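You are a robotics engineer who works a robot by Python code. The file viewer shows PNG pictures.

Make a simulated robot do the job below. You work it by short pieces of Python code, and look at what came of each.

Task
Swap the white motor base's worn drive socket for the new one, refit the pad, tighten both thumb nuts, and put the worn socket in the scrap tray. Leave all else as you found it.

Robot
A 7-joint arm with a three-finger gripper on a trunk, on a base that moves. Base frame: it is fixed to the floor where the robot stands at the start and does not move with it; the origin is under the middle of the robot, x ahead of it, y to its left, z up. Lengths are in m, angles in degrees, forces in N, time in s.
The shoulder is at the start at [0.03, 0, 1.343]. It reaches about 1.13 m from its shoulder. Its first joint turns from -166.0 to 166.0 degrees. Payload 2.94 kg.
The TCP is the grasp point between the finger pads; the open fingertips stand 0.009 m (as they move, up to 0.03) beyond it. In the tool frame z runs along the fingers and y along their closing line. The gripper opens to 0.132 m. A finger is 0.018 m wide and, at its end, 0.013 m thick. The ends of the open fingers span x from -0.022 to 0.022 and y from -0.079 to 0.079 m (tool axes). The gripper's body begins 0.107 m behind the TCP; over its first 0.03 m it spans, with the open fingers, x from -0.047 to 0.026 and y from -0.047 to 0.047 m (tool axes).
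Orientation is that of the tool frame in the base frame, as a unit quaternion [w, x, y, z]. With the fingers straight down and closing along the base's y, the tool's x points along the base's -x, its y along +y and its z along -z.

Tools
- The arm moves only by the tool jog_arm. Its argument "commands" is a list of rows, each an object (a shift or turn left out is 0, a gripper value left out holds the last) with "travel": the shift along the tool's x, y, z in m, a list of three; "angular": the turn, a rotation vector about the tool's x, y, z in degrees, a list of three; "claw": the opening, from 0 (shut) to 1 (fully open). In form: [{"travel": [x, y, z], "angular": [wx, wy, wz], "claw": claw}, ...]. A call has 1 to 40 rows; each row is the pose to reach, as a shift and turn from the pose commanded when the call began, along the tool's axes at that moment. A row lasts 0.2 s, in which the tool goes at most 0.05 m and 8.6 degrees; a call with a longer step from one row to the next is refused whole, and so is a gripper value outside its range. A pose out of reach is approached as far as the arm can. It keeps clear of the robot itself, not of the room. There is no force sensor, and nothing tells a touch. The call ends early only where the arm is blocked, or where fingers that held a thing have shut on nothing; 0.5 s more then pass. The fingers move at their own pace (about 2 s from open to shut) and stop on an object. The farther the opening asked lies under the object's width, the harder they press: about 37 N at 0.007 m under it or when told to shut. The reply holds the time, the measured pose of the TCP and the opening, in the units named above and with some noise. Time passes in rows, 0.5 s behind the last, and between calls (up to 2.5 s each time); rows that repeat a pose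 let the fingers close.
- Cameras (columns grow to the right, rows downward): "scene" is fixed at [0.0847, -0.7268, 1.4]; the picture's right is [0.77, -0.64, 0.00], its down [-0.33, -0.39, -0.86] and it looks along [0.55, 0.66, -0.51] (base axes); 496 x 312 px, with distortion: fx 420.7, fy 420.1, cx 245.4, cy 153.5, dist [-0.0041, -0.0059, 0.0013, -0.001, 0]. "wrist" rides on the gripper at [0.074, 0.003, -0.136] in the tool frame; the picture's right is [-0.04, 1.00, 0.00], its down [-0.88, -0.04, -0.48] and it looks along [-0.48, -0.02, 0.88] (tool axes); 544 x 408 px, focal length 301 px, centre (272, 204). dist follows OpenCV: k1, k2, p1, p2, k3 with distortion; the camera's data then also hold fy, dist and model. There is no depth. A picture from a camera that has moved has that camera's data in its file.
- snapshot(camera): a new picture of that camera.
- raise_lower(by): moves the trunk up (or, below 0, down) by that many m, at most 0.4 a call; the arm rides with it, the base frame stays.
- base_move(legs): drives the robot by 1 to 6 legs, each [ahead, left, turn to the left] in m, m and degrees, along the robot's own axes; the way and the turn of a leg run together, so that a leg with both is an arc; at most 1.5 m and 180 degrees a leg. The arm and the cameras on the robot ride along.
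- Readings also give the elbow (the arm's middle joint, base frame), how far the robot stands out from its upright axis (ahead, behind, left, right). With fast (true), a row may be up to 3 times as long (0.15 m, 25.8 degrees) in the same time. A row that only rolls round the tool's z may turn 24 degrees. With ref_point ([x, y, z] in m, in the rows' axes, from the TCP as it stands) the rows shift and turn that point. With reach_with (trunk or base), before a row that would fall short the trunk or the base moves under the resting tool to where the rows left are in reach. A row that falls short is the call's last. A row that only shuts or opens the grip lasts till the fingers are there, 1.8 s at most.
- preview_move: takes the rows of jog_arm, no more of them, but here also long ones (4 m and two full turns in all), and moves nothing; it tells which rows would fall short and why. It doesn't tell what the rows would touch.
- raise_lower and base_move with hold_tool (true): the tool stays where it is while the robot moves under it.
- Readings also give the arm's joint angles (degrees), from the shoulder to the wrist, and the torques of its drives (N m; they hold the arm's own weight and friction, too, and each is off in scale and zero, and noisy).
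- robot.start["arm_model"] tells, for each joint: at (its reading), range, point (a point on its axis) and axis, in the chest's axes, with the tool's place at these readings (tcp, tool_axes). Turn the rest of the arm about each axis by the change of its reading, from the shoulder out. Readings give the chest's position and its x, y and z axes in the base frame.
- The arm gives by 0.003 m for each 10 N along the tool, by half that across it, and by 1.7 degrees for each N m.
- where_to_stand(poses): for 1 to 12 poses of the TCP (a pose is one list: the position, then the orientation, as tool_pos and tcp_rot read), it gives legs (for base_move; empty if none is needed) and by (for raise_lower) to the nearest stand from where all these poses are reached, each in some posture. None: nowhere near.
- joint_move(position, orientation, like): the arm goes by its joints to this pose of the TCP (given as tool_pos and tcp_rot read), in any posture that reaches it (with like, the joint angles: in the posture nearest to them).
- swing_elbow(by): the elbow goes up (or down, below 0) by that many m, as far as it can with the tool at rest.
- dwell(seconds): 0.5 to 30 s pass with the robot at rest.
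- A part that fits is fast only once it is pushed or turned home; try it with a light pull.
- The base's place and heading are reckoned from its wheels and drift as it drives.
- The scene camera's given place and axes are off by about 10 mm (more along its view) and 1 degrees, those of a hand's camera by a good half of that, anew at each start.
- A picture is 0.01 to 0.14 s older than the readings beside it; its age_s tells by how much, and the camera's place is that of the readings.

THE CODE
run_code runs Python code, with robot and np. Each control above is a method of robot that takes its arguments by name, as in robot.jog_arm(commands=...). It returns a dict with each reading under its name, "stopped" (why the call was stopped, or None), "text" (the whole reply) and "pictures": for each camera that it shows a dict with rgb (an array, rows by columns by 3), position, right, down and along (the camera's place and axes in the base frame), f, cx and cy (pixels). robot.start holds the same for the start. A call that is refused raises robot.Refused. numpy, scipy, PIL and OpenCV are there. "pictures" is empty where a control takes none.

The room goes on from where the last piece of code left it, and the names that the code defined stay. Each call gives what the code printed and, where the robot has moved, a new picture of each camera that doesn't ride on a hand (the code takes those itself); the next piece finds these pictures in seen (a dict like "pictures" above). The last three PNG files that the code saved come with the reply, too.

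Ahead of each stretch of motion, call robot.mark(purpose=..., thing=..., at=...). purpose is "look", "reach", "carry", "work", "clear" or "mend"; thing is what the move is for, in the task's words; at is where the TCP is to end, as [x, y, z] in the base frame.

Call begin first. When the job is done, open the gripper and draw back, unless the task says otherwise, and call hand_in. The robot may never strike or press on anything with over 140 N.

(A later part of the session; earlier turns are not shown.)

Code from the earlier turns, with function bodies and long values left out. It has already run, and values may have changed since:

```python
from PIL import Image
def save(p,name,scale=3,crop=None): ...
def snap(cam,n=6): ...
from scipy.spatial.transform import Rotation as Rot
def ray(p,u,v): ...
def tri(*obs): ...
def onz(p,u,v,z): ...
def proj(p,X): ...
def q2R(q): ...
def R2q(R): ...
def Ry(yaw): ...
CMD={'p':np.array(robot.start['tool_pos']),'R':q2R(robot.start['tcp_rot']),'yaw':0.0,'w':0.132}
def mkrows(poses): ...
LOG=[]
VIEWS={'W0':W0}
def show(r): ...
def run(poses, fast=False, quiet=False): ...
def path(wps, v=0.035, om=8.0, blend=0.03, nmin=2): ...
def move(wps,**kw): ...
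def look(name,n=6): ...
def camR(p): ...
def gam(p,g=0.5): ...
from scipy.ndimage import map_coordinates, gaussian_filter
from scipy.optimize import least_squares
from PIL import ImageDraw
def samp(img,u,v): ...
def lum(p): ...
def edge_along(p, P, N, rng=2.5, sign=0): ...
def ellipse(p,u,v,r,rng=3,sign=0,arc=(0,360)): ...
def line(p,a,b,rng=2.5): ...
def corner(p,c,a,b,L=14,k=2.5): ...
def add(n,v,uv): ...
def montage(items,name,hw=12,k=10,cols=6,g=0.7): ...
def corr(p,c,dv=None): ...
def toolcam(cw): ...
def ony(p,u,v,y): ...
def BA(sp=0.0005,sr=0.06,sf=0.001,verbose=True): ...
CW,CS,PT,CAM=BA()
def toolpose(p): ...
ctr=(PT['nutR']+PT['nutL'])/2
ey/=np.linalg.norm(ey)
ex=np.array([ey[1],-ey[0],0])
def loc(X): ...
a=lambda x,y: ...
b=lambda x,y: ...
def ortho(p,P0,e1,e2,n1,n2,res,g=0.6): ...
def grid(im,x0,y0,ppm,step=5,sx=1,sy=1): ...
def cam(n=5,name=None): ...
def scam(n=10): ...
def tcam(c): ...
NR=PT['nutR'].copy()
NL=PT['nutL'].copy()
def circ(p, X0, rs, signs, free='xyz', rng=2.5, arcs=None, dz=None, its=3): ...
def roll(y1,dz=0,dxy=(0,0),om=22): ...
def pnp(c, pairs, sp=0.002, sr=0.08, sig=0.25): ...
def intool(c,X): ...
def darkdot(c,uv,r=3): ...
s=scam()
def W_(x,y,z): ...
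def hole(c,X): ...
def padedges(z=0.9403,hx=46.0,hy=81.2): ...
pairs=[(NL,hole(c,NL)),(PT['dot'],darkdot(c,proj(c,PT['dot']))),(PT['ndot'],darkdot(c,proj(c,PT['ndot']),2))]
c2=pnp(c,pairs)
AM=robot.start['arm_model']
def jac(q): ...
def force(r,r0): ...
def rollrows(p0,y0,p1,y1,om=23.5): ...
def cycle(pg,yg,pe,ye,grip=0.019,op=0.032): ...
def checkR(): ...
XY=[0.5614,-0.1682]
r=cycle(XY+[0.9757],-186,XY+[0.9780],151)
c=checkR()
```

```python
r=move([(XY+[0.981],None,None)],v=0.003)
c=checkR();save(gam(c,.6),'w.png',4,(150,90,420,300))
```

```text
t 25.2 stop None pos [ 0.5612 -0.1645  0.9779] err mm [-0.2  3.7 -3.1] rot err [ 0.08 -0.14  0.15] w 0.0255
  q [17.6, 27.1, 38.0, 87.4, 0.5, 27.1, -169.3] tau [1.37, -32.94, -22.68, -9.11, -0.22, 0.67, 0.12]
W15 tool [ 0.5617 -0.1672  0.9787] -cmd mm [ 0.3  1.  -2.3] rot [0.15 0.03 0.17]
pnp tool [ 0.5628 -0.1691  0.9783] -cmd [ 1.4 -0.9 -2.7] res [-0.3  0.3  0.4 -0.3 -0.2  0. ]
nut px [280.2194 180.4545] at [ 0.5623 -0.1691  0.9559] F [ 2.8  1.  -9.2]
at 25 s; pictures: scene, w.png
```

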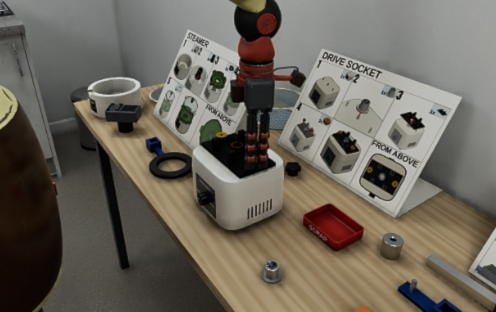

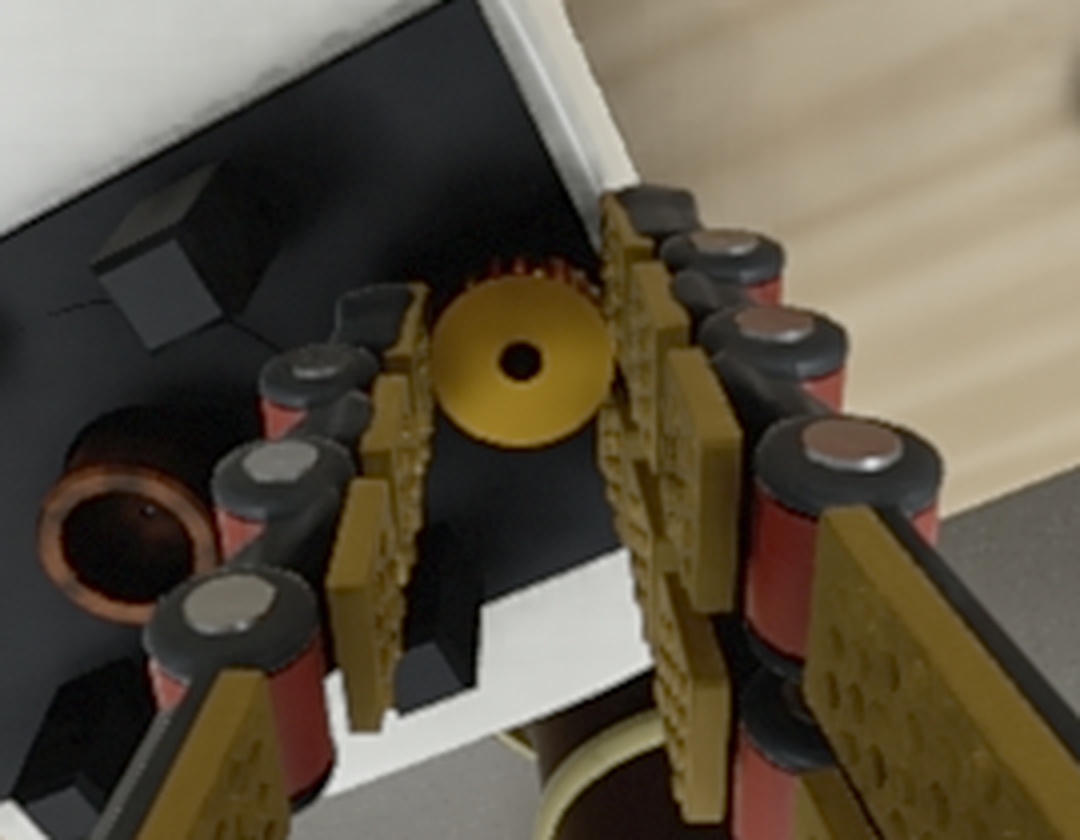

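```python
r=cycle(XY+[0.9768],-186,XY+[0.9818],151)
c=checkR();save(gam(c,.6),'w.png',4,(150,90,420,300))
```

```text
t 34.1 stop None pos [ 0.5608 -0.1664  0.9793] err mm [-0.6  1.8 -2.5] rot err [-0.14 -0.08  0.15] w 0.025
  q [17.6, 26.3, 38.9, 87.1, 0.1, 27.1, -168.9] tau [1.23, -31.87, -22.76, -8.61, -0.32, 1.0, 0.05]
W16 tool [ 0.5604 -0.1682  0.9793] -cmd mm [-1.  -0.  -2.5] rot [-0.05  0.    0.28]
pnp tool [ 0.5609 -0.1701  0.9801] -cmd [-0.5 -1.9 -1.7] res [-1.7 -1.3  2.1  1.7 -0.7 -0.7]
nut px [279.5721 180.154 ] at [ 0.5616 -0.1703  0.9595] F [ 3.8  0.8 -9.7]
at 34 s; pictures: scene, w.png
```

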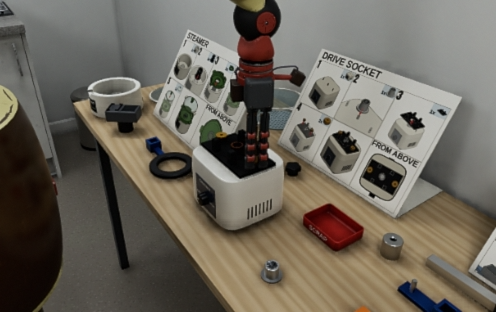

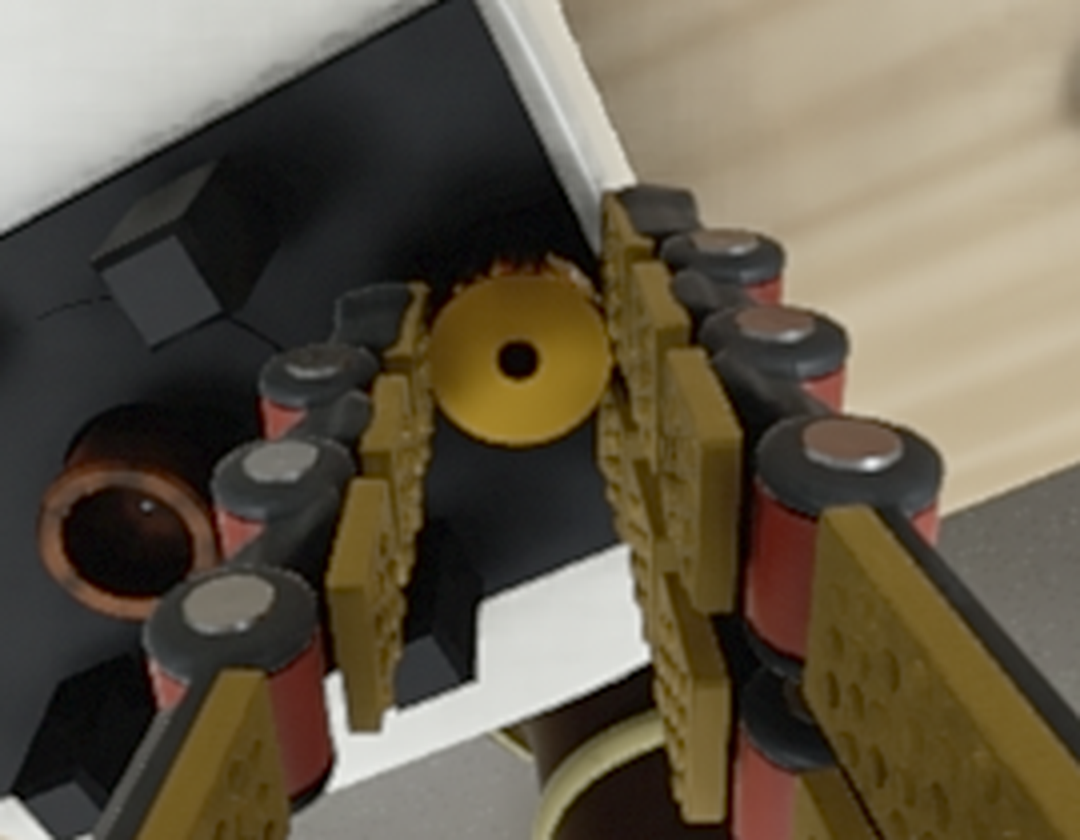

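```python
def checkR():
    c=cam();pairs=[(NL,hole(c,NL)),(PT['ndot'],darkdot(c,proj(c,PT['ndot']),2))]
    c2=pnp(c,pairs);uv=ellipse(c,280,181,5.2,3,1)[0];o,d=ray(c2,*uv);k=(NR[:2]-o[:2])@d[:2]/(d[:2]@d[:2])
    print('nut px',uv,'at',o+k*d,'F',force(LOG[-1],LOG[3]));return c2
nR=3
for i in range(3):
    r=cycle(XY+[0.9768+0.00094*(nR-2)],-186,XY+[0.9818+0.00094*(nR-2)],151);nR+=1
    c=checkR()
    if r['stopped'] or force(r,LOG[3])[2]>-5 or c['t'][2]-CMD['p'][2]>-0.0008: break
print(nR);save(gam(c,.6),'w.png',4,(150,90,420,300))
```

```text
t 43.0 stop None pos [ 0.5622 -0.1672  0.981 ] err mm [ 0.8   1.   -1.74] rot err [ 0.05 -0.25  0.15] w 0.0257
  q [17.7, 26.0, 39.2, 86.9, 0.6, 27.3, -169.4] tau [1.99, -33.67, -22.92, -8.89, -0.72, 0.95, 0.15]
W17 tool [ 0.5616 -0.1679  0.9813] -cmd mm [ 0.2  0.3 -1.5] rot [ 0.12 -0.11  0.14]
pnp tool [ 0.563  -0.1685  0.9809] -cmd [ 1.6 -0.3 -1.8] res [ 0.   0.  -0.  -0.1]
nut px [280.4394 180.2288] at [ 0.5625 -0.1686  0.9583] F [  4.4   2.7 -11. ]
t 51.6 stop None pos [ 0.5619 -0.1676  0.9853] err mm [0.5  0.6  1.62] rot err [0.06 0.22 0.18] w 0.0257
  q [17.6, 25.8, 39.5, 86.1, 0.1, 28.4, -169.1] tau [-0.65, -28.13, -20.49, -8.79, 0.01, -0.02, 0.14]
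W18 tool [ 0.5609 -0.1678  0.9843] -cmd mm [-0.5  0.4  0.7] rot [0.04 0.27 0.17]
pnp tool [ 0.5618 -0.1673  0.9826] -cmd [ 0.4  0.9 -1.1] res [ 0.1  0.1 -0.1 -0.2]
nut px [280.1044 181.379 ] at [ 0.5628 -0.1681  0.9654] F [-0.6 -0.9 -0.3]
5
at 52 s; pictures: scene, w.png
```

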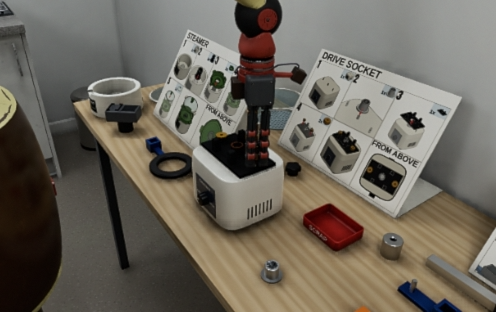

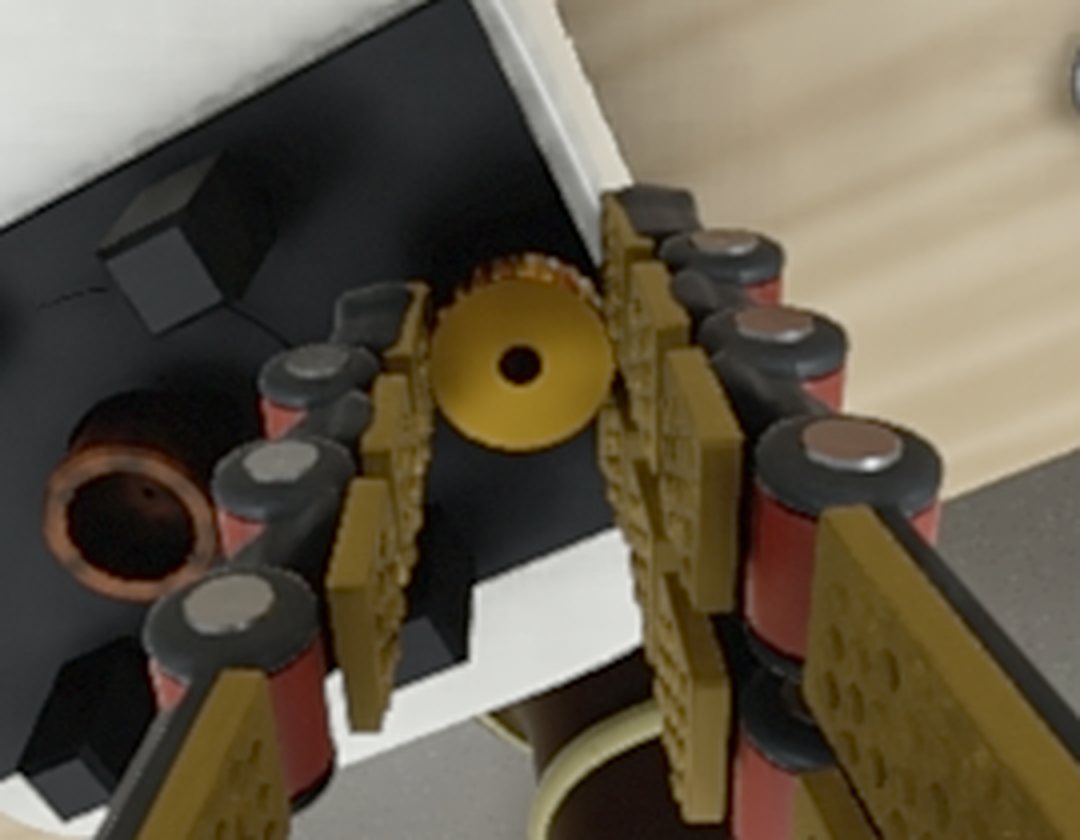

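```python
N_=PT['new']
def overlay(p,curves,name,k,crop,g=0.7):
    im=Image.fromarray(np.clip(gam(p,g),0,255).astype(np.uint8)).crop(crop);im=im.resize((int(im.width*k),int(im.height*k)),Image.BICUBIC);D=ImageDraw.Draw(im)
    for X in curves:
        uv=(proj(p,X)-crop[:2])*k
        for q in uv.reshape(-1,2): D.ellipse([q[0]-1,q[1]-1,q[0]+1,q[1]+1],fill='cyan')
    if name: im.save(name)
    return im
def ring(X,r_,z=None,n=36):
    a=np.linspace(0,2*np.pi,n,endpoint=False);X=np.array(X,float)
    if z is not None: X[2]=z
    return X+r_*np.c_[np.cos(a),np.sin(a),0*a]
def around(p,X,hw): u,v=np.round(proj(p,X)).astype(int);return (u-hw,v-hw,u+hw,v+hw)
def row(ims,name,cols=None):
    cols=cols or len(ims);w=max(i.width for i in ims);h=max(i.height for i in ims)
    M=Image.new('RGB',(w*cols,h*((len(ims)+cols-1)//cols)))
    for j,i in enumerate(ims): M.paste(i,(j%cols*w,j//cols*h))
    M.save(name)
cv=[ring(N_,.015),ring(N_,.0225,0.800),ring(N_,.0225,0.797)]
row([overlay(p,cv,None,500/(2*hw),around(p,N_-[0,0,.015],hw),1) for p,hw in((CAM['S'],18),(CAM['W0'],18),(CAM['W1'],25),(CAM['W2'],25),(CAM['W3'],30),(c,35))],'a.png',3)
ims=[]
for v in('W0','S'):
    ims.append(grid(ortho(CAM[v],[0.9,0.25,0.797],[0,-1,0],[-1,0,0],1200,840,1/1500.,0.8),250,900,1.5,50,-1,-1))
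row(ims,'b.png',1)
```

```text
at 52 s; pictures: a.png, b.png
```

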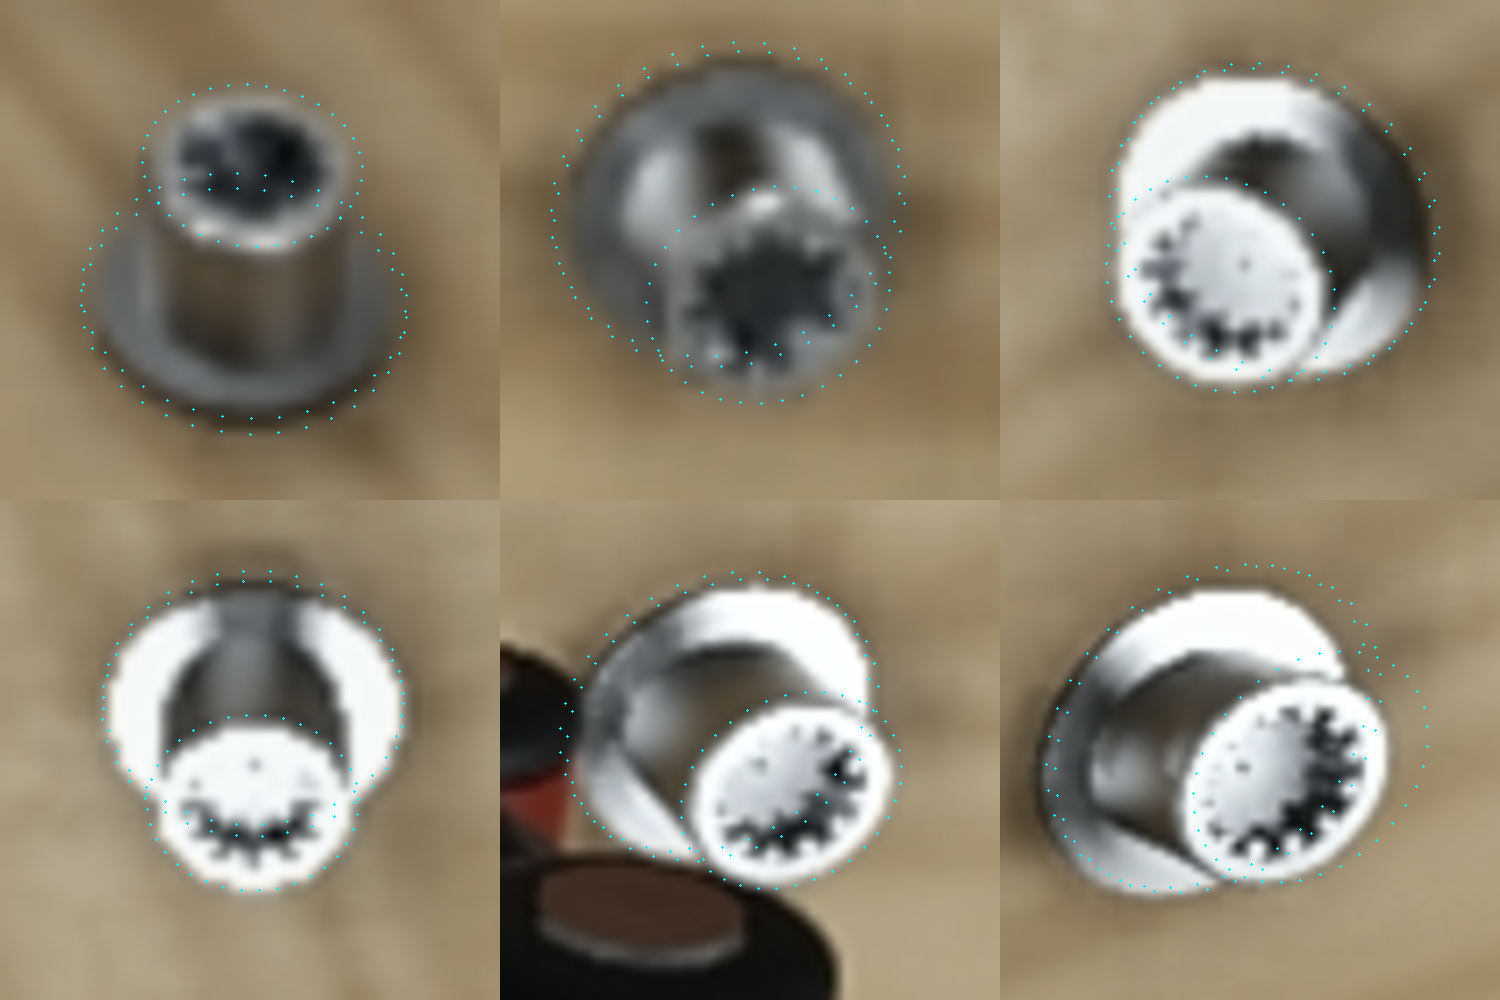

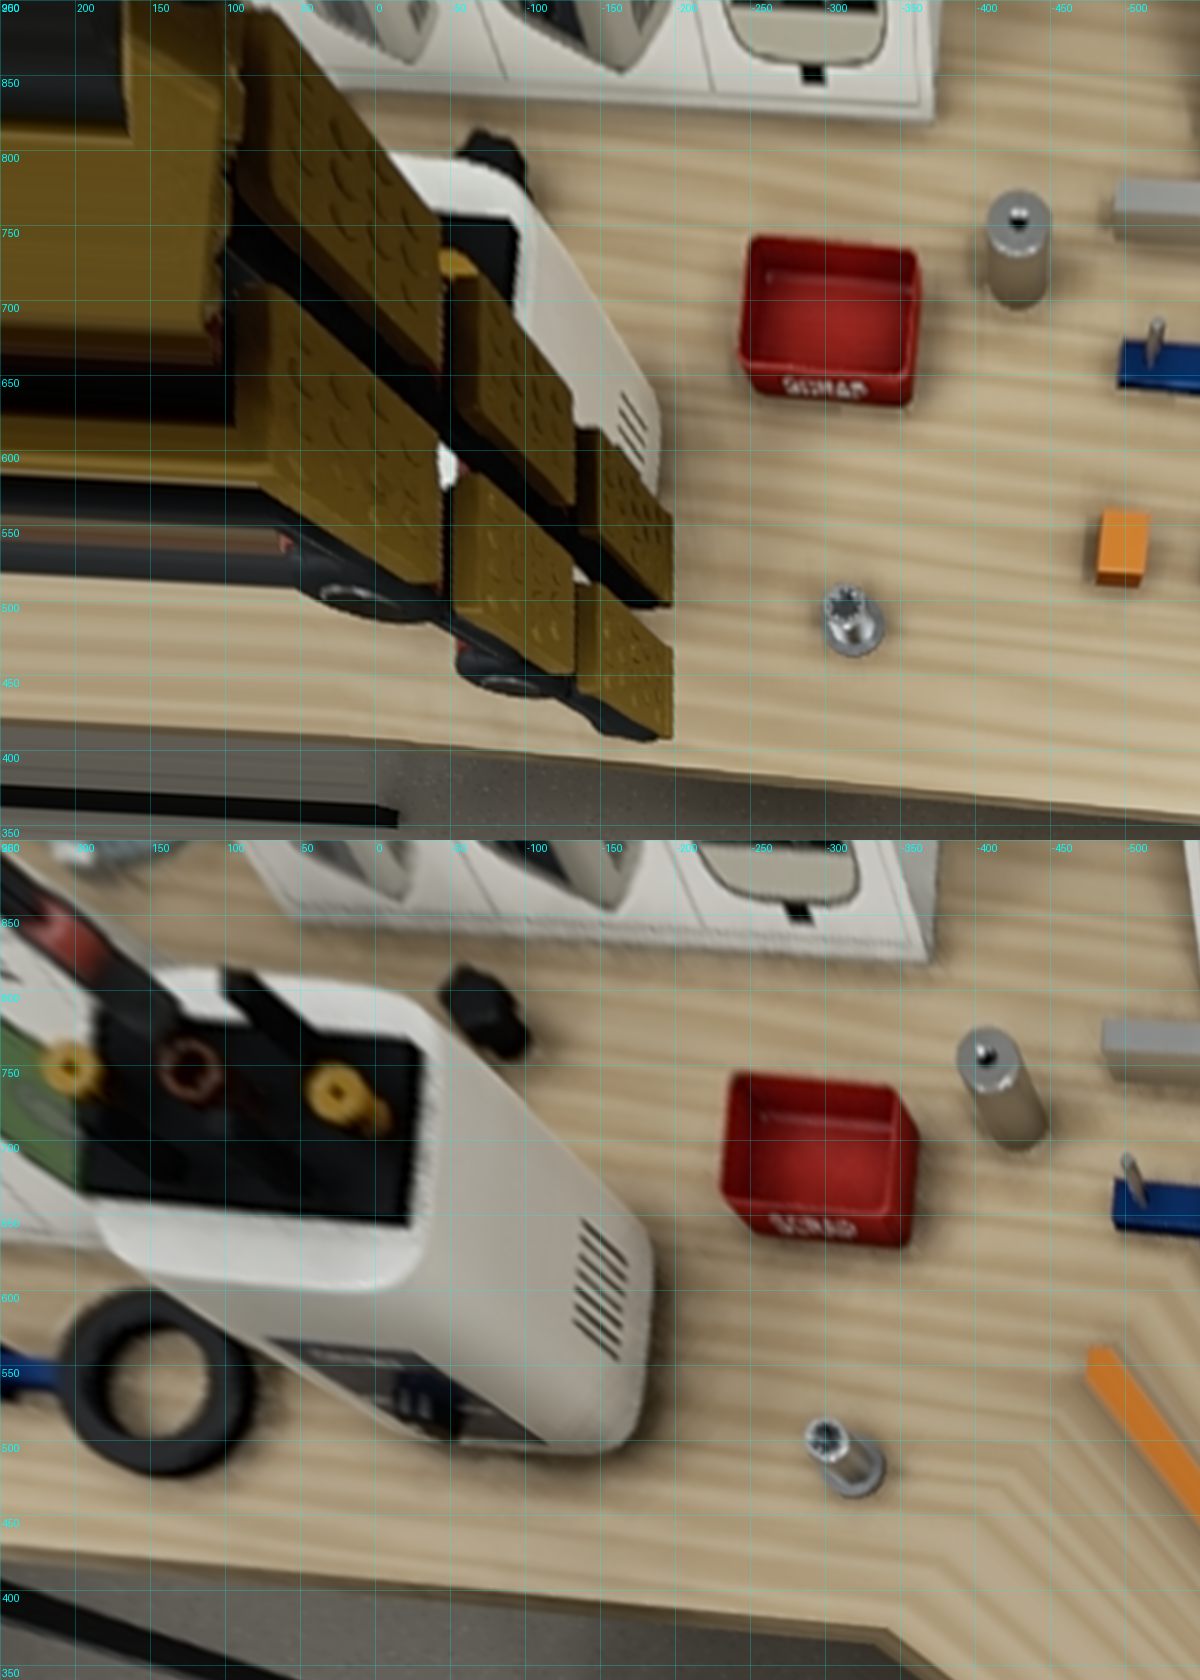

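```python
def patch(p,x0,y0,nx,ny,z):
    A,B=np.meshgrid(x0+np.arange(nx)*1e-3,y0+np.arange(ny)*1e-3);uv=proj(p,np.stack([A,B,0*A+z],-1))
    Y=samp(lum(p),uv[...,0],uv[...,1])[...,0];Y=gaussian_filter(Y,1.2)-gaussian_filter(Y,8);return (Y-Y.mean())/Y.std()
zs=np.arange(0.785,0.810,0.0005)
for a_,b_ in(('W0','W3'),('W1','W3'),('S','W3'),('W0','W2'),('W0','W1'),('S','W1'),('W1','W2')):
    cc=[(patch(CAM[a_],0.52,-0.40,95,110,z)*patch(CAM[b_],0.52,-0.40,95,110,z)).mean() for z in zs]
    print(a_,b_,zs[np.argmax(cc)].round(4),max(cc).round(2))
```

```text
W0 W3 0.798 0.86
W1 W3 0.797 0.87
S W3 0.797 0.86
W0 W2 0.7975 0.92
W0 W1 0.797 0.96
S W1 0.795 0.97
W1 W2 0.7955 0.93
at 52 s; pictures: none, as the robot has not moved
```

```python
PR=np.array([0.452,-0.25])
robot.mark(purpose='carry',thing='right thumb nut',at=[PR[0],PR[1],0.833])
r=move([(XY+[1.02],140,None),([PR[0],PR[1],1.0],50,None),([PR[0],PR[1],0.841],-5,None)],v=0.03,om=13,blend=0.05,fast=True)
rfree=r
c=cam();s=scam();print(ellipse(c,280,181,5.2,3,1))
save(gam(c,.8),'w.png',2);save(gam(s,.7),'s.png',7,(185,120,315,290))
```

```text
t 55.6 stop None pos [ 0.4516 -0.2519  0.8423] err mm [-0.4 -1.9  1.3] rot err [ 0.11 -0.12  0.07] w 0.0255
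  q [31.0, 37.4, 44.6, 86.6, 1.0, 11.0, -27.0] tau [-0.63, -28.06, -16.69, -4.92, 0.06, 0.12, 0.11]
W19 tool [ 0.4518 -0.2517  0.8437] -cmd mm [-0.2 -1.7  2.7] rot [ 0.13 -0.27  0.09]
(array([280.0861, 181.4251]), (10.32, 11.52), 0.1, 70)
at 56 s; pictures: scene, w.png, s.png
```

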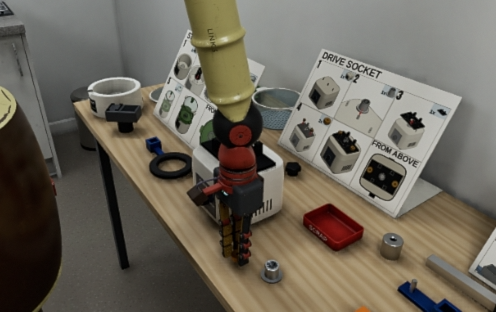

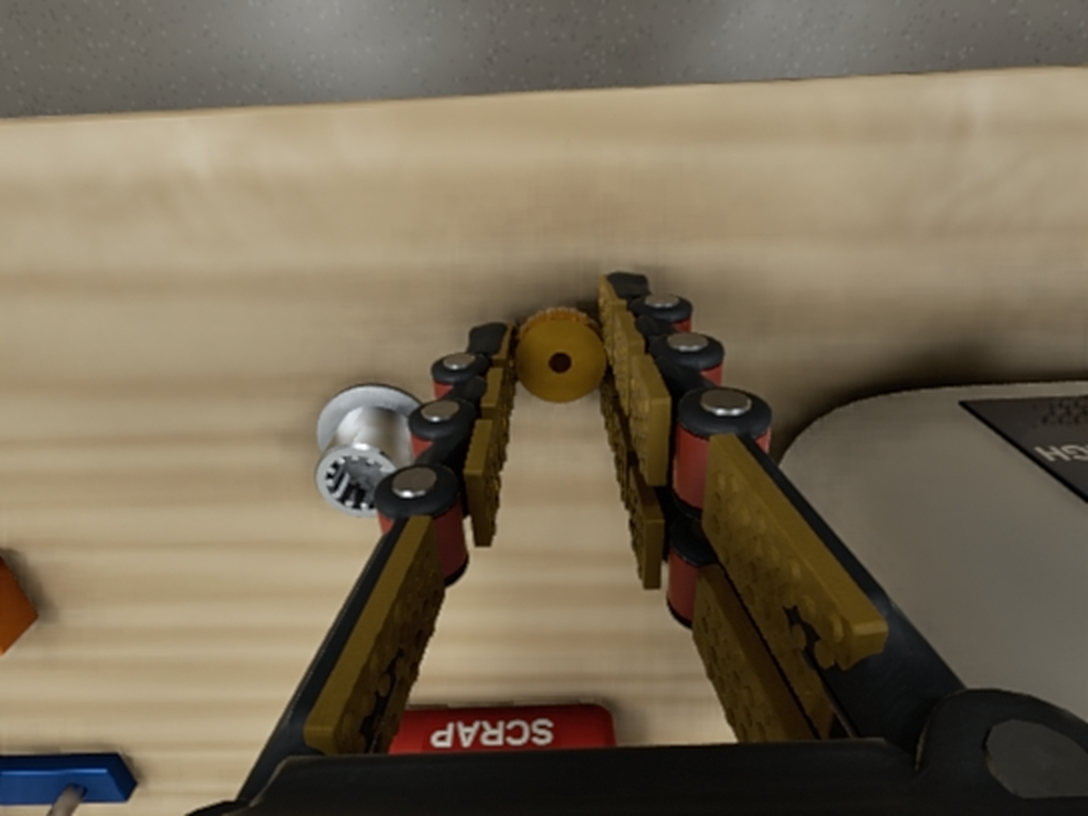

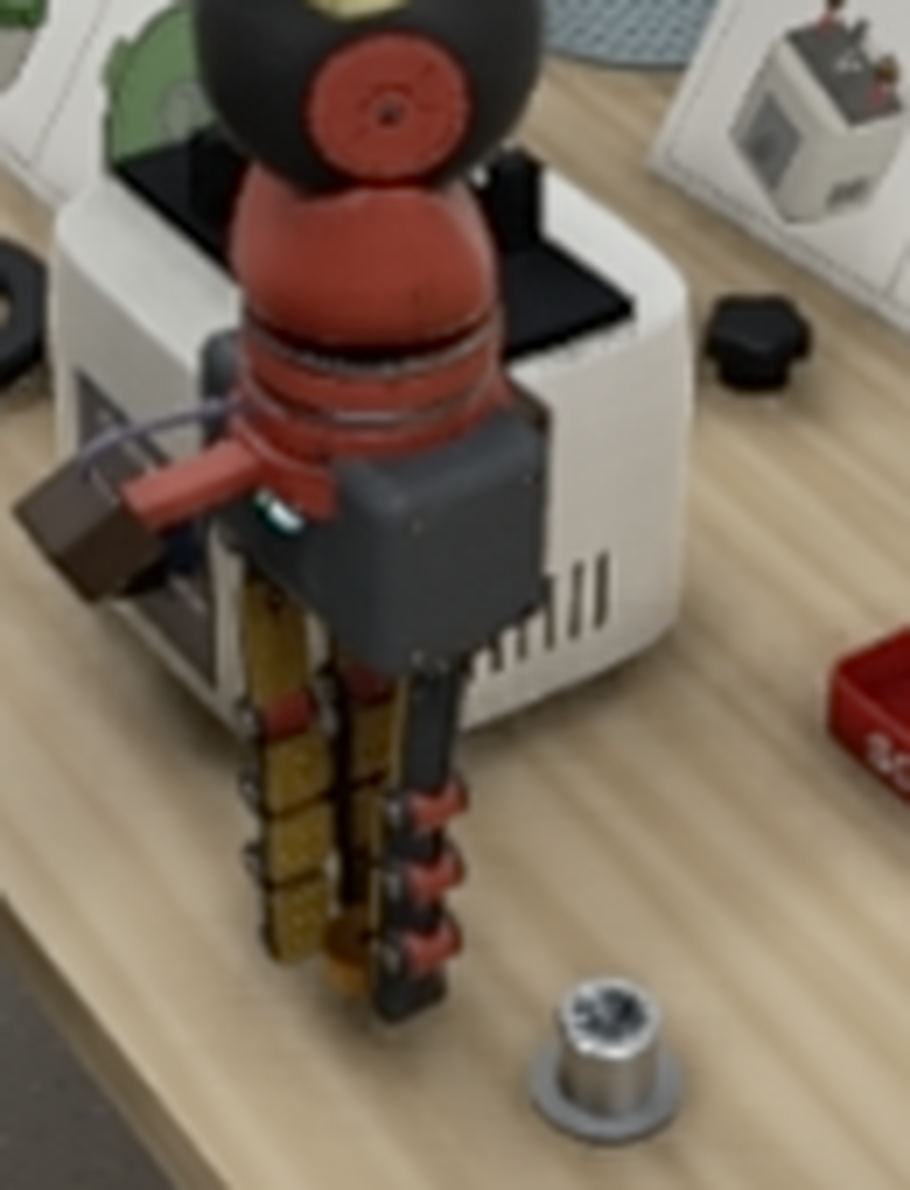

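```python
cA=c
r=move([([PR[0],PR[1],0.8315],None,None)],v=0.006)
c=cam();print(ellipse(c,280,181,5.2,3,1),force(r,rfree))
```

```text
t 56.4 stop None pos [ 0.4522 -0.25    0.8333] err mm [0.2 0.  1.8] rot err [ 0.11 -0.12  0.19] w 0.0255
  q [30.9, 38.5, 44.7, 85.8, 0.9, 10.7, -27.0] tau [-0.17, -28.02, -16.66, -4.61, 0.1, -0.07, 0.08]
W20 tool [ 0.4534 -0.2515  0.8347] -cmd mm [ 1.4 -1.5  3.2] rot [ 0.11 -0.13  0.11]
(array([280.122 , 181.4047]), (10.34, 11.34), 0.09, 72) [0.1 0.8 1.1]
at 56 s; pictures: scene
```

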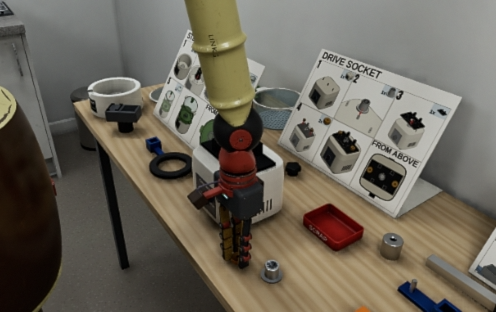

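```python
print('steamer card corner',onz(CAM['W1'],1155/2.5,123/2.5,0.80))
P=np.r_[PR,0.8307]
robot.mark(purpose='clear',thing='right thumb nut',at=P.tolist())
r=run([(P,-5,None),(P,-5,0.038)])
c=cam();e=ellipse(c,280,181,5.2,3,1);print(e);TR=dict(cmd=P.copy(),yaw=-5,uv=e[0],X=onz(c,*e[0],0.8116));print(TR)
robot.mark(purpose='reach',thing='left thumb nut',at=[NL[0],NL[1],0.977])
XL=[NL[0]-0.0011,NL[1]+0.0005]
r=move([([PR[0],PR[1],1.04],-55,None),(XL+[1.04],-160,None),(XL+[0.995],-172,None)],v=0.035,om=12,blend=0.05,fast=True)
rL0=r
c=cam();s=scam();cL0=c
uv=hole(c,NL);print(uv,onz(c,*uv,NL[2]),intool(c,onz(c,*uv,NL[2])))
save(gam(c,.6),'w.png',2.5);save(gam(s,.6),'s.png',7,(185,100,315,290))
```

```text
steamer card corner [0.6103 0.0434 0.8   ]
t 57.2 stop None pos [ 0.4527 -0.2507  0.8331] err mm [ 0.7 -0.7  2.4] rot err [ 0.11 -0.12  0.19] w 0.0383
  q [30.9, 38.7, 44.7, 85.6, 1.0, 10.7, -27.0] tau [-0.44, -27.59, -16.58, -5.04, 0.06, -0.03, 0.11]
W21 tool [ 0.4519 -0.2524  0.834 ] -cmd mm [-0.1 -2.4  3.3] rot [ 0.11 -0.17  0.13]
(array([280.0608, 181.2708]), (10.18, 11.3), 0.08, 71)
{'cmd': array([ 0.452 , -0.25  ,  0.8307]), 'yaw': -5, 'uv': array([280.0608, 181.2708]), 'X': array([ 0.4529, -0.2523,  0.8116])}
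t 61.6 stop None pos [ 0.5724 -0.0359  0.9988] err mm [-1.4352  0.2265  3.8   ] rot err [ 0.11  0.01 -0.09] w 0.0383
  q [3.8, 24.4, 37.0, 90.9, 0.1, 27.4, 168.1] tau [-0.63, -26.36, -19.71, -9.01, 0.08, -0.05, 0.09]
W22 tool [ 0.5739 -0.0357  0.9999] -cmd mm [0.1 0.4 4.9] rot [-0.12  0.11 -0.08]
[280.0558 164.3481] [ 0.5749 -0.0364  0.9551] [ 0.9336  0.7803 44.7698]
at 62 s; pictures: scene, w.png, s.png
```

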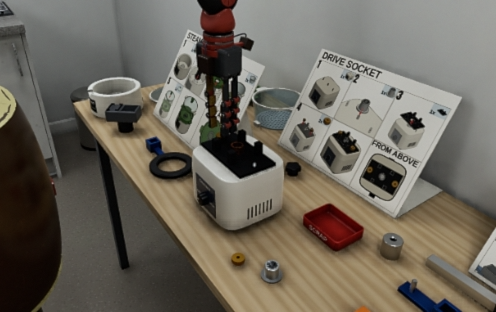

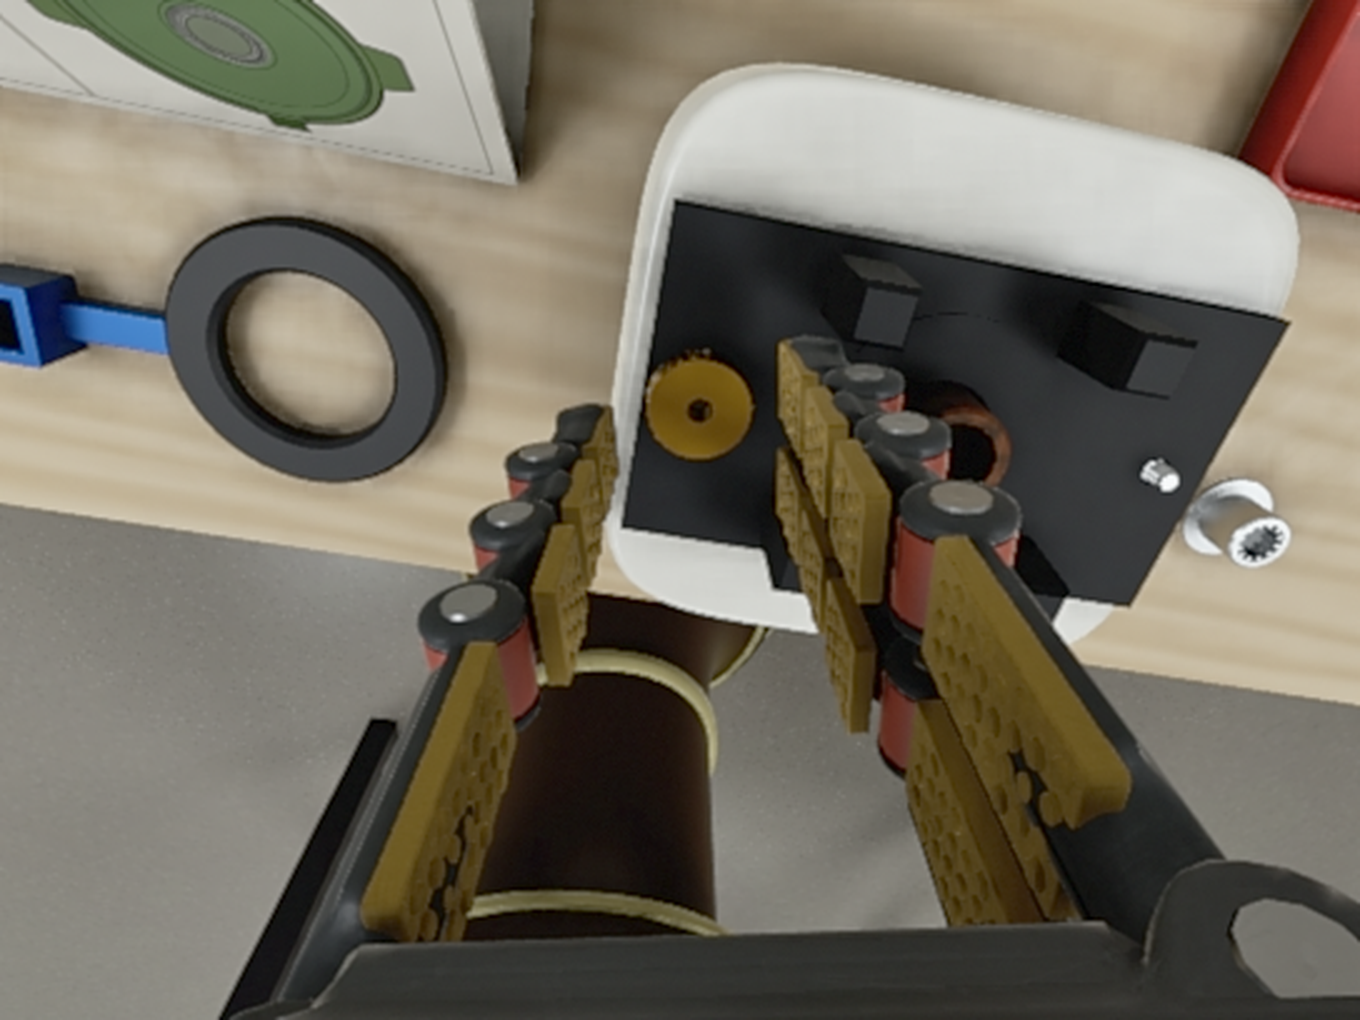

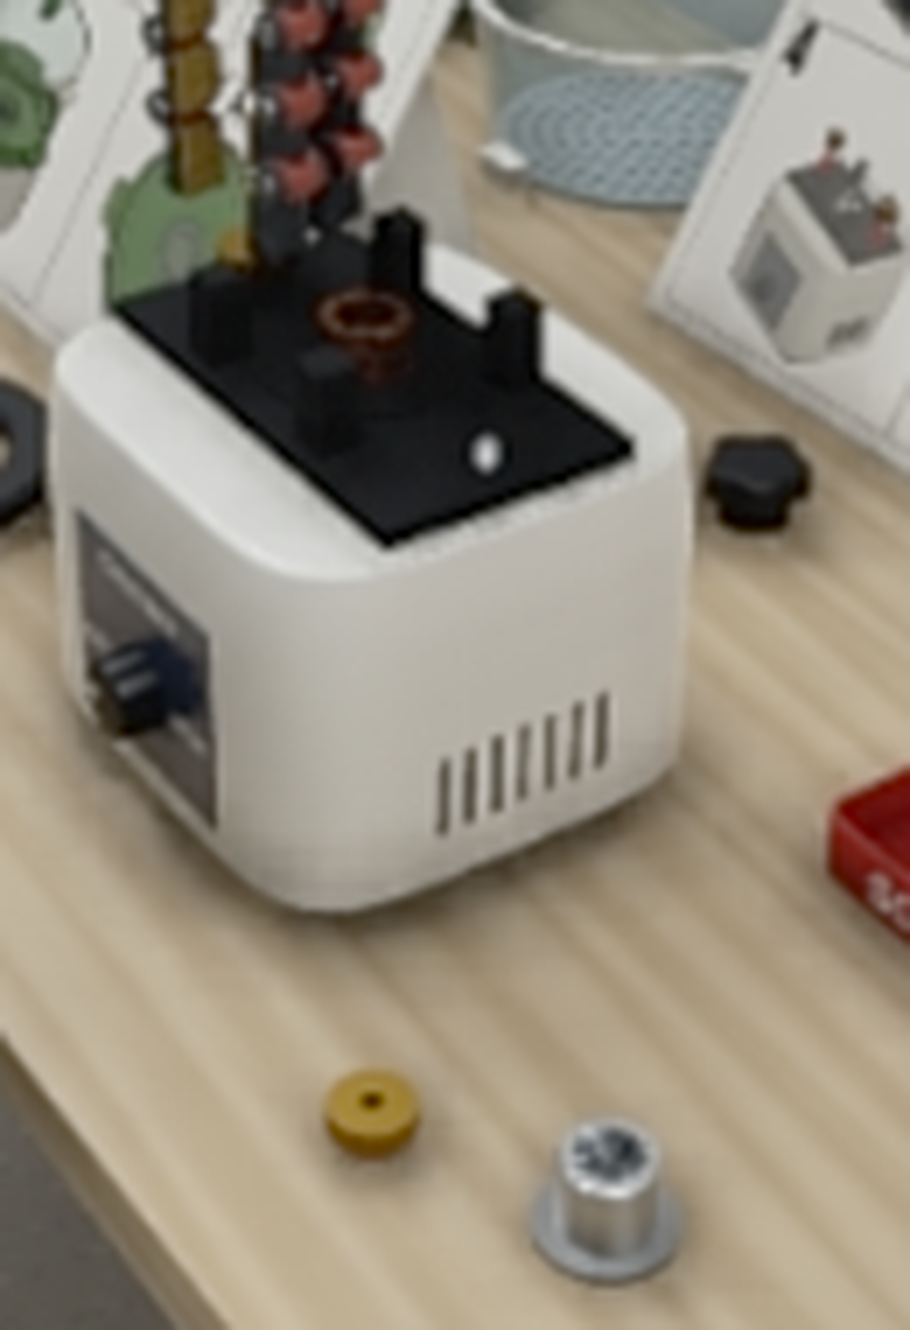

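```python
PAD=dict(hx=0.046,hy=0.0812,t=0.0035,z=0.9403)
def moved(c,x):
    q=dict(c);dR=Rot.from_rotvec(x[3:6]).as_matrix();q['position']=c['t']+dR@(c['position']-c['t'])+x[:3]
    q['right'],q['down'],q['along']=(dR@camR(c)).T;q['t']=c['t']+x[:3];q['Rt']=dR@c['Rt'];return q
def padpts(L,O,Rp,hx,hy,t):
    return O+np.c_[L[:,0]*hx,L[:,1]*hy,-L[:,2]*t]@Rp.T
def padmeas(c,O,Rp,rng=4):
    out=[]
    for ax,sg in((0,-1),(0,1),(1,-1),(1,1)):
        n=Rp[:,ax]*sg;h=(PAD['hx'],PAD['hy'])[ax];side=float((c['position']-O)@n>h)
        u=np.linspace(-.93,.93,50 if ax==0 else 30);L=np.zeros((len(u),3));L[:,ax]=sg;L[:,1-ax]=u;L[:,2]=side
        X=padpts(L,O,Rp,PAD['hx'],PAD['hy'],PAD['t']);P=proj(c,X);d=P[-1]-P[0];N=np.array([d[1],-d[0]]);N/=np.linalg.norm(N)
        N*=np.sign(N@(proj(c,X[0]+n*.002)-P[0]));N=np.tile(N,(len(u),1))
        off,st=edge_along(c,P,N,rng,1);Q=P+N*off[:,None];H,Wd=c['rgb'].shape[:2]
        i_=samp(np.asarray(c['rgb'],float),*(Q-2.5*N).T);o_=samp(np.asarray(c['rgb'],float),*(Q+1.8*N).T)
        ok=(st>15)&(i_.max(1)<70)&(o_[:,2]>70)&(P[:,0]>5)&(P[:,0]<Wd-5)&(P[:,1]>5)&(P[:,1]<H-45)
        out.append((L[ok],Q[ok],N[ok]))
    return [np.concatenate(a) for a in zip(*out)]+[[len(o[0]) for o in out]]
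O0=np.r_[ctr[:2],0.9403];RP0=np.stack([ex,ey,[0,0,1]],1)
def padpnp(c,pairs=(),sr=0.1):
    x=np.zeros(6)
    for it in range(2):
        L,Q,N,cnt=padmeas(moved(c,x),O0,RP0,5 if it==0 else 2);X=padpts(L,O0,RP0,PAD['hx'],PAD['hy'],PAD['t'])
        f=lambda x:np.concatenate([((proj(moved(c,x),X)-Q)*N).sum(1)/.6]+[(proj(moved(c,x),Y)-uv)/.25 for Y,uv in pairs]+[x[:3]/.002,x[3:]/np.radians(sr)])
        s_=least_squares(f,x,x_scale=1e-3,loss='soft_l1');x=s_.x
    q=moved(c,x);print('pad-pnp tool',q['t'],'-cmd',((q['t']-c['cmd']['p'])*1000).round(1),'drot',np.degrees(x[3:]).round(2),cnt,'med',np.median(np.abs(s_.fun[:len(L)]*.6)).round(2),(s_.fun[len(L):-6]*.25).round(1));return q
# pad dims from the calibrated views
M=[(CAM[v],padmeas(CAM[v],O0,RP0,3)) for v in('W1','W2','W3','S')]
def f(x):
    Rp=Rot.from_euler('z',x[6]).as_matrix()@RP0
    return np.concatenate([((proj(p,padpts(m[0],O0+x[3:6],Rp,*x[:3]))-m[1])*m[2]).sum(1) for p,m in M])
s_=least_squares(f,[.046,.0812,.0035,0,0,0,0],x_scale=1e-3,loss='soft_l1',f_scale=.2);print(s_.x*1000,np.median(abs(s_.fun)),[m[3] for p,m in M])
PAD.update(hx=s_.x[0],hy=s_.x[1],t=s_.x[2]);O0=O0+s_.x[3:6];RP0=Rot.from_euler('z',s_.x[6]).as_matrix()@RP0
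def recam(v):
    p=VIEWS[v];t,R=toolpose(p);c=corr(p,CW);c['t']=t;c['Rt']=R;c['name']=v;return c
for v in ['W%d'%i for i in range(11,19)]: q=padpnp(recam(v))
q=padpnp(cL0,[(NL,hole(cL0,NL))]);print(intool(q,NL));cL0q=q
```

```text
[45.9828 81.1614  7.8345  0.0142 -0.0257  0.2654  0.9   ] 0.11792814168732416 [[50, 34, 24, 22], [40, 30, 22, 0], [26, 50, 29, 12], [50, 28, 30, 7]]
pad-pnp tool [ 0.5637 -0.1686  0.9762] -cmd [ 1.7 -0.6  1.2] drot [ 0.05 -0.04 -0.01] [28, 37, 15, 10] med 0.16 []
pad-pnp tool [ 0.563  -0.1682  0.9768] -cmd [1.8 0.2 1.8] drot [-0.   -0.04 -0.09] [30, 50, 12, 10] med 0.11 []
pad-pnp tool [ 0.5632 -0.1685  0.9777] -cmd [ 2.  -0.1  1.2] drot [-0.02 -0.01 -0.19] [14, 50, 9, 10] med 0.09 []
pad-pnp tool [ 0.5626 -0.1684  0.978 ] -cmd [ 1.2 -0.2 -0. ] drot [-0.03 -0.01 -0.04] [15, 50, 9, 9] med 0.08 []
pad-pnp tool [ 0.5626 -0.1684  0.978 ] -cmd [ 1.2 -0.2 -3. ] drot [-0.03 -0.   -0.01] [14, 49, 9, 9] med 0.06 []
pad-pnp tool [ 0.5625 -0.1687  0.9795] -cmd [ 1.1 -0.5 -2.3] drot [-0.01 -0.01 -0.13] [14, 50, 9, 8] med 0.08 []
pad-pnp tool [ 0.5628 -0.1684  0.9806] -cmd [ 1.4 -0.2 -2.1] drot [-0.02 -0.01 -0.06] [14, 50, 11, 8] med 0.07 []
pad-pnp tool [ 0.5625 -0.1698  0.9848] -cmd [ 1.1 -1.6  1.1] drot [-0.01 -0.02  0.05] [14, 49, 15, 9] med 0.08 []
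pad-pnp tool [ 0.5736 -0.0361  0.9987] -cmd [-0.2  0.   3.7] drot [ 0.1  -0.03  0.02] [19, 44, 28, 29] med 0.11 [-0.1  0.1]
[ 1.2993  0.6868 43.6526]
at 62 s; pictures: none, as the robot has not moved
```

```python
XL=[XL[0]+0.0008,XL[1]-0.0002]
r=move([(XL+[0.9742],None,0.033)],v=0.012);rL0=r
c=cam();q=padpnp(c,[(NL,hole(c,NL))]);print(intool(q,NL))
save(gam(c,.6),'w.png',4,(150,90,420,300))
```

```text
t 63.4 stop None pos [ 0.5739 -0.0366  0.9756] err mm [-0.7352 -0.2735  1.4   ] rot err [-0.01  0.11  0.02] w 0.0333
  q [3.8, 27.6, 36.4, 90.2, 0.0, 25.7, 168.3] tau [-0.12, -28.22, -19.44, -8.13, 0.12, -0.21, 0.09]
W23 tool [ 0.5747 -0.0375  0.977 ] -cmd mm [ 0.  -1.1  2.8] rot [-0.15  0.17 -0.11]
pad-pnp tool [ 0.5755 -0.0362  0.9761] -cmd [0.9 0.1 1.9] drot [ 0.16 -0.03  0.07] [18, 44, 27, 15] med 0.09 [0.2 0.1]
[-0.5712  0.312  20.9716]
at 63 s; pictures: scene, w.png
```

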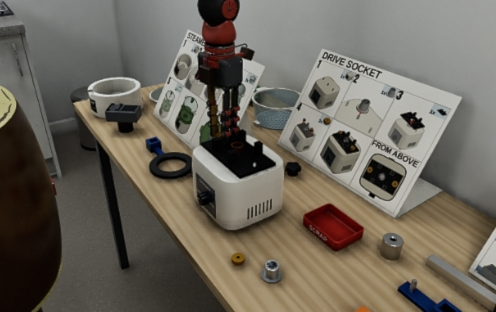

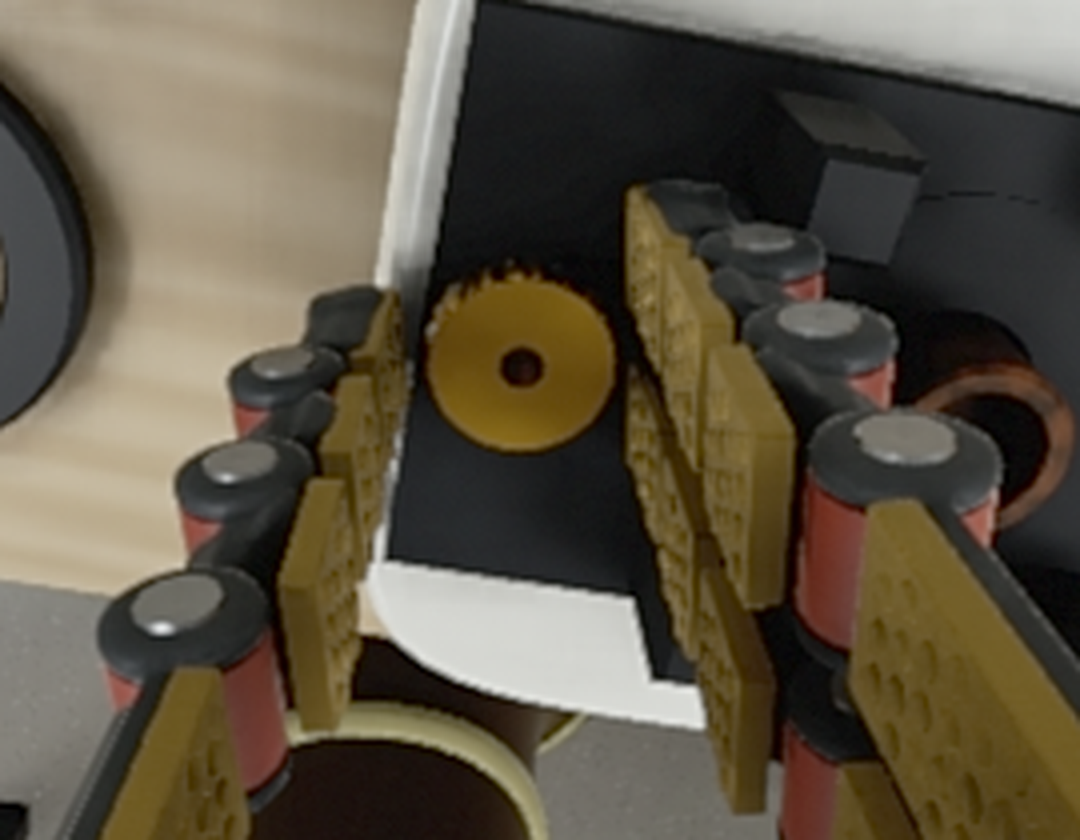

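```python
robot.mark(purpose='work',thing='left thumb nut',at=[NL[0],NL[1],0.982])
XL=[XL[0]-0.0005,XL[1]]
def chk(r0):
    c=cam(3);q=padpnp(c);uv=ellipse(c,280,181,5.2,3,1)[0];F=force(LOG[-1],r0);print('nut px',uv,'F',F);return q,uv,F
pg=np.array(XL+[0.9745])
r=run([(pg,-172,None),(pg,-172,0.019)]+rollrows(pg,-172,XL+[0.9765],165));q,uv,F=chk(rL0);nL=1
while nL<6 and not r['stopped'] and np.linalg.norm(uv-[280,181])<3:
    zg=0.9745+0.00094*nL
    r=cycle(XL+[zg],-172,XL+[zg+(0.0052 if nL>=3 else 0.003)],165);nL+=1
    q,uv,F=chk(rL0)
    if nL>=4 and F[2]>-4.5 and q['t'][2]-CMD['p'][2]>-0.0008: break
print(nL);save(gam(q,.6),'w.png',2.5)
```

```text
t 68.3 stop None pos [ 0.5723 -0.0359  0.9772] err mm [-1.8352  0.4265  0.7   ] rot err [ 0.    0.   -0.06] w 0.0256
  q [3.8, 26.9, 37.1, 90.2, 0.2, 25.6, -169.0] tau [-0.95, -27.38, -18.87, -6.89, 0.26, 0.57, 0.16]
W24 tool [ 0.5736 -0.0359  0.9778] -cmd mm [-0.5  0.4  1.3] rot [-0.1  -0.04 -0.01]
pad-pnp tool [ 0.5743 -0.0363  0.9772] -cmd [0.1 0.  0.7] drot [ 0.06  0.   -0.02] [26, 45, 19, 23] med 0.07 []
nut px [279.8881 179.5313] F [ 2.5 -1.5 -1.6]
t 76.9 stop None pos [ 0.5733 -0.0348  0.9779] err mm [-0.8352  1.5265 -0.54  ] rot err [0.   0.   0.18] w 0.0256
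  q [3.7, 26.1, 38.2, 89.5, 0.1, 25.7, -169.0] tau [-1.04, -27.32, -19.6, -7.77, 0.17, 0.36, 0.06]
W25 tool [ 0.5737 -0.0358  0.9798] -cmd mm [-0.4  0.5  1.4] rot [-0.11 -0.11  0.15]
pad-pnp tool [ 0.5745 -0.036   0.9782] -cmd [ 0.3  0.3 -0.2] drot [ 0.04 -0.   -0.03] [26, 46, 19, 23] med 0.07 []
nut px [280.4295 179.7082] F [ 1.6 -1.3 -2. ]
t 86.1 stop None pos [ 0.5744 -0.0346  0.9799] err mm [0.2648 1.7265 0.52  ] rot err [0.   0.   0.18] w 0.0254
  q [3.8, 25.5, 39.4, 88.5, 0.1, 26.3, -169.1] tau [-0.58, -29.6, -22.39, -10.02, -0.11, -0.24, 0.14]
W26 tool [ 0.573  -0.0365  0.9794] -cmd mm [-1.1 -0.1 -0. ] rot [-0.04  0.14  0.1 ]
pad-pnp tool [ 0.5753 -0.0366  0.9789] -cmd [ 1.1 -0.3 -0.5] drot [ 0.01 -0.02 -0.05] [25, 45, 22, 23] med 0.08 []
nut px [279.896  181.2917] F [-0.4  0.2 -5.4]
t 94.7 stop None pos [ 0.5723 -0.0347  0.9778] err mm [-1.8352  1.6265 -4.72  ] rot err [ 0.1  -0.13  0.3 ] w 0.0257
  q [3.8, 25.0, 39.9, 88.9, 0.4, 25.9, -169.4] tau [0.08, -34.77, -24.43, -9.96, -0.38, 0.67, 0.05]
W27 tool [ 0.5732 -0.0358  0.9776] -cmd mm [-0.9  0.5 -4.9] rot [-0.03  0.01  0.21]
pad-pnp tool [ 0.5749 -0.0363  0.9776] -cmd [ 0.8  0.  -4.9] drot [ 0.03  0.   -0.71] [25, 45, 19, 23] med 0.08 []
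nut px [280.2909 182.3278] F [  3.    1.5 -15.3]
t 103.6 stop None pos [ 0.5735 -0.0358  0.9837] err mm [-0.6352  0.5265  0.24  ] rot err [-0.34  0.04 -0.06] w 0.0257
  q [3.7, 26.2, 36.7, 90.6, -0.7, 26.1, -168.1] tau [-0.31, -27.83, -19.93, -8.15, 0.08, -0.06, 0.12]
W28 tool [ 0.5739 -0.0367  0.9864] -cmd mm [-0.2 -0.4  2.9] rot [-0.43 -0.04 -0.03]
pad-pnp tool [ 0.5767 -0.0369  0.9845] -cmd [ 2.6 -0.6  1.1] drot [ 0.01 -0.01 -0.52] [25, 46, 30, 21] med 0.09 []
nut px [280.464  183.6509] F [ 0.4 -0.1 -1. ]
5
at 104 s; pictures: scene, w.png
```

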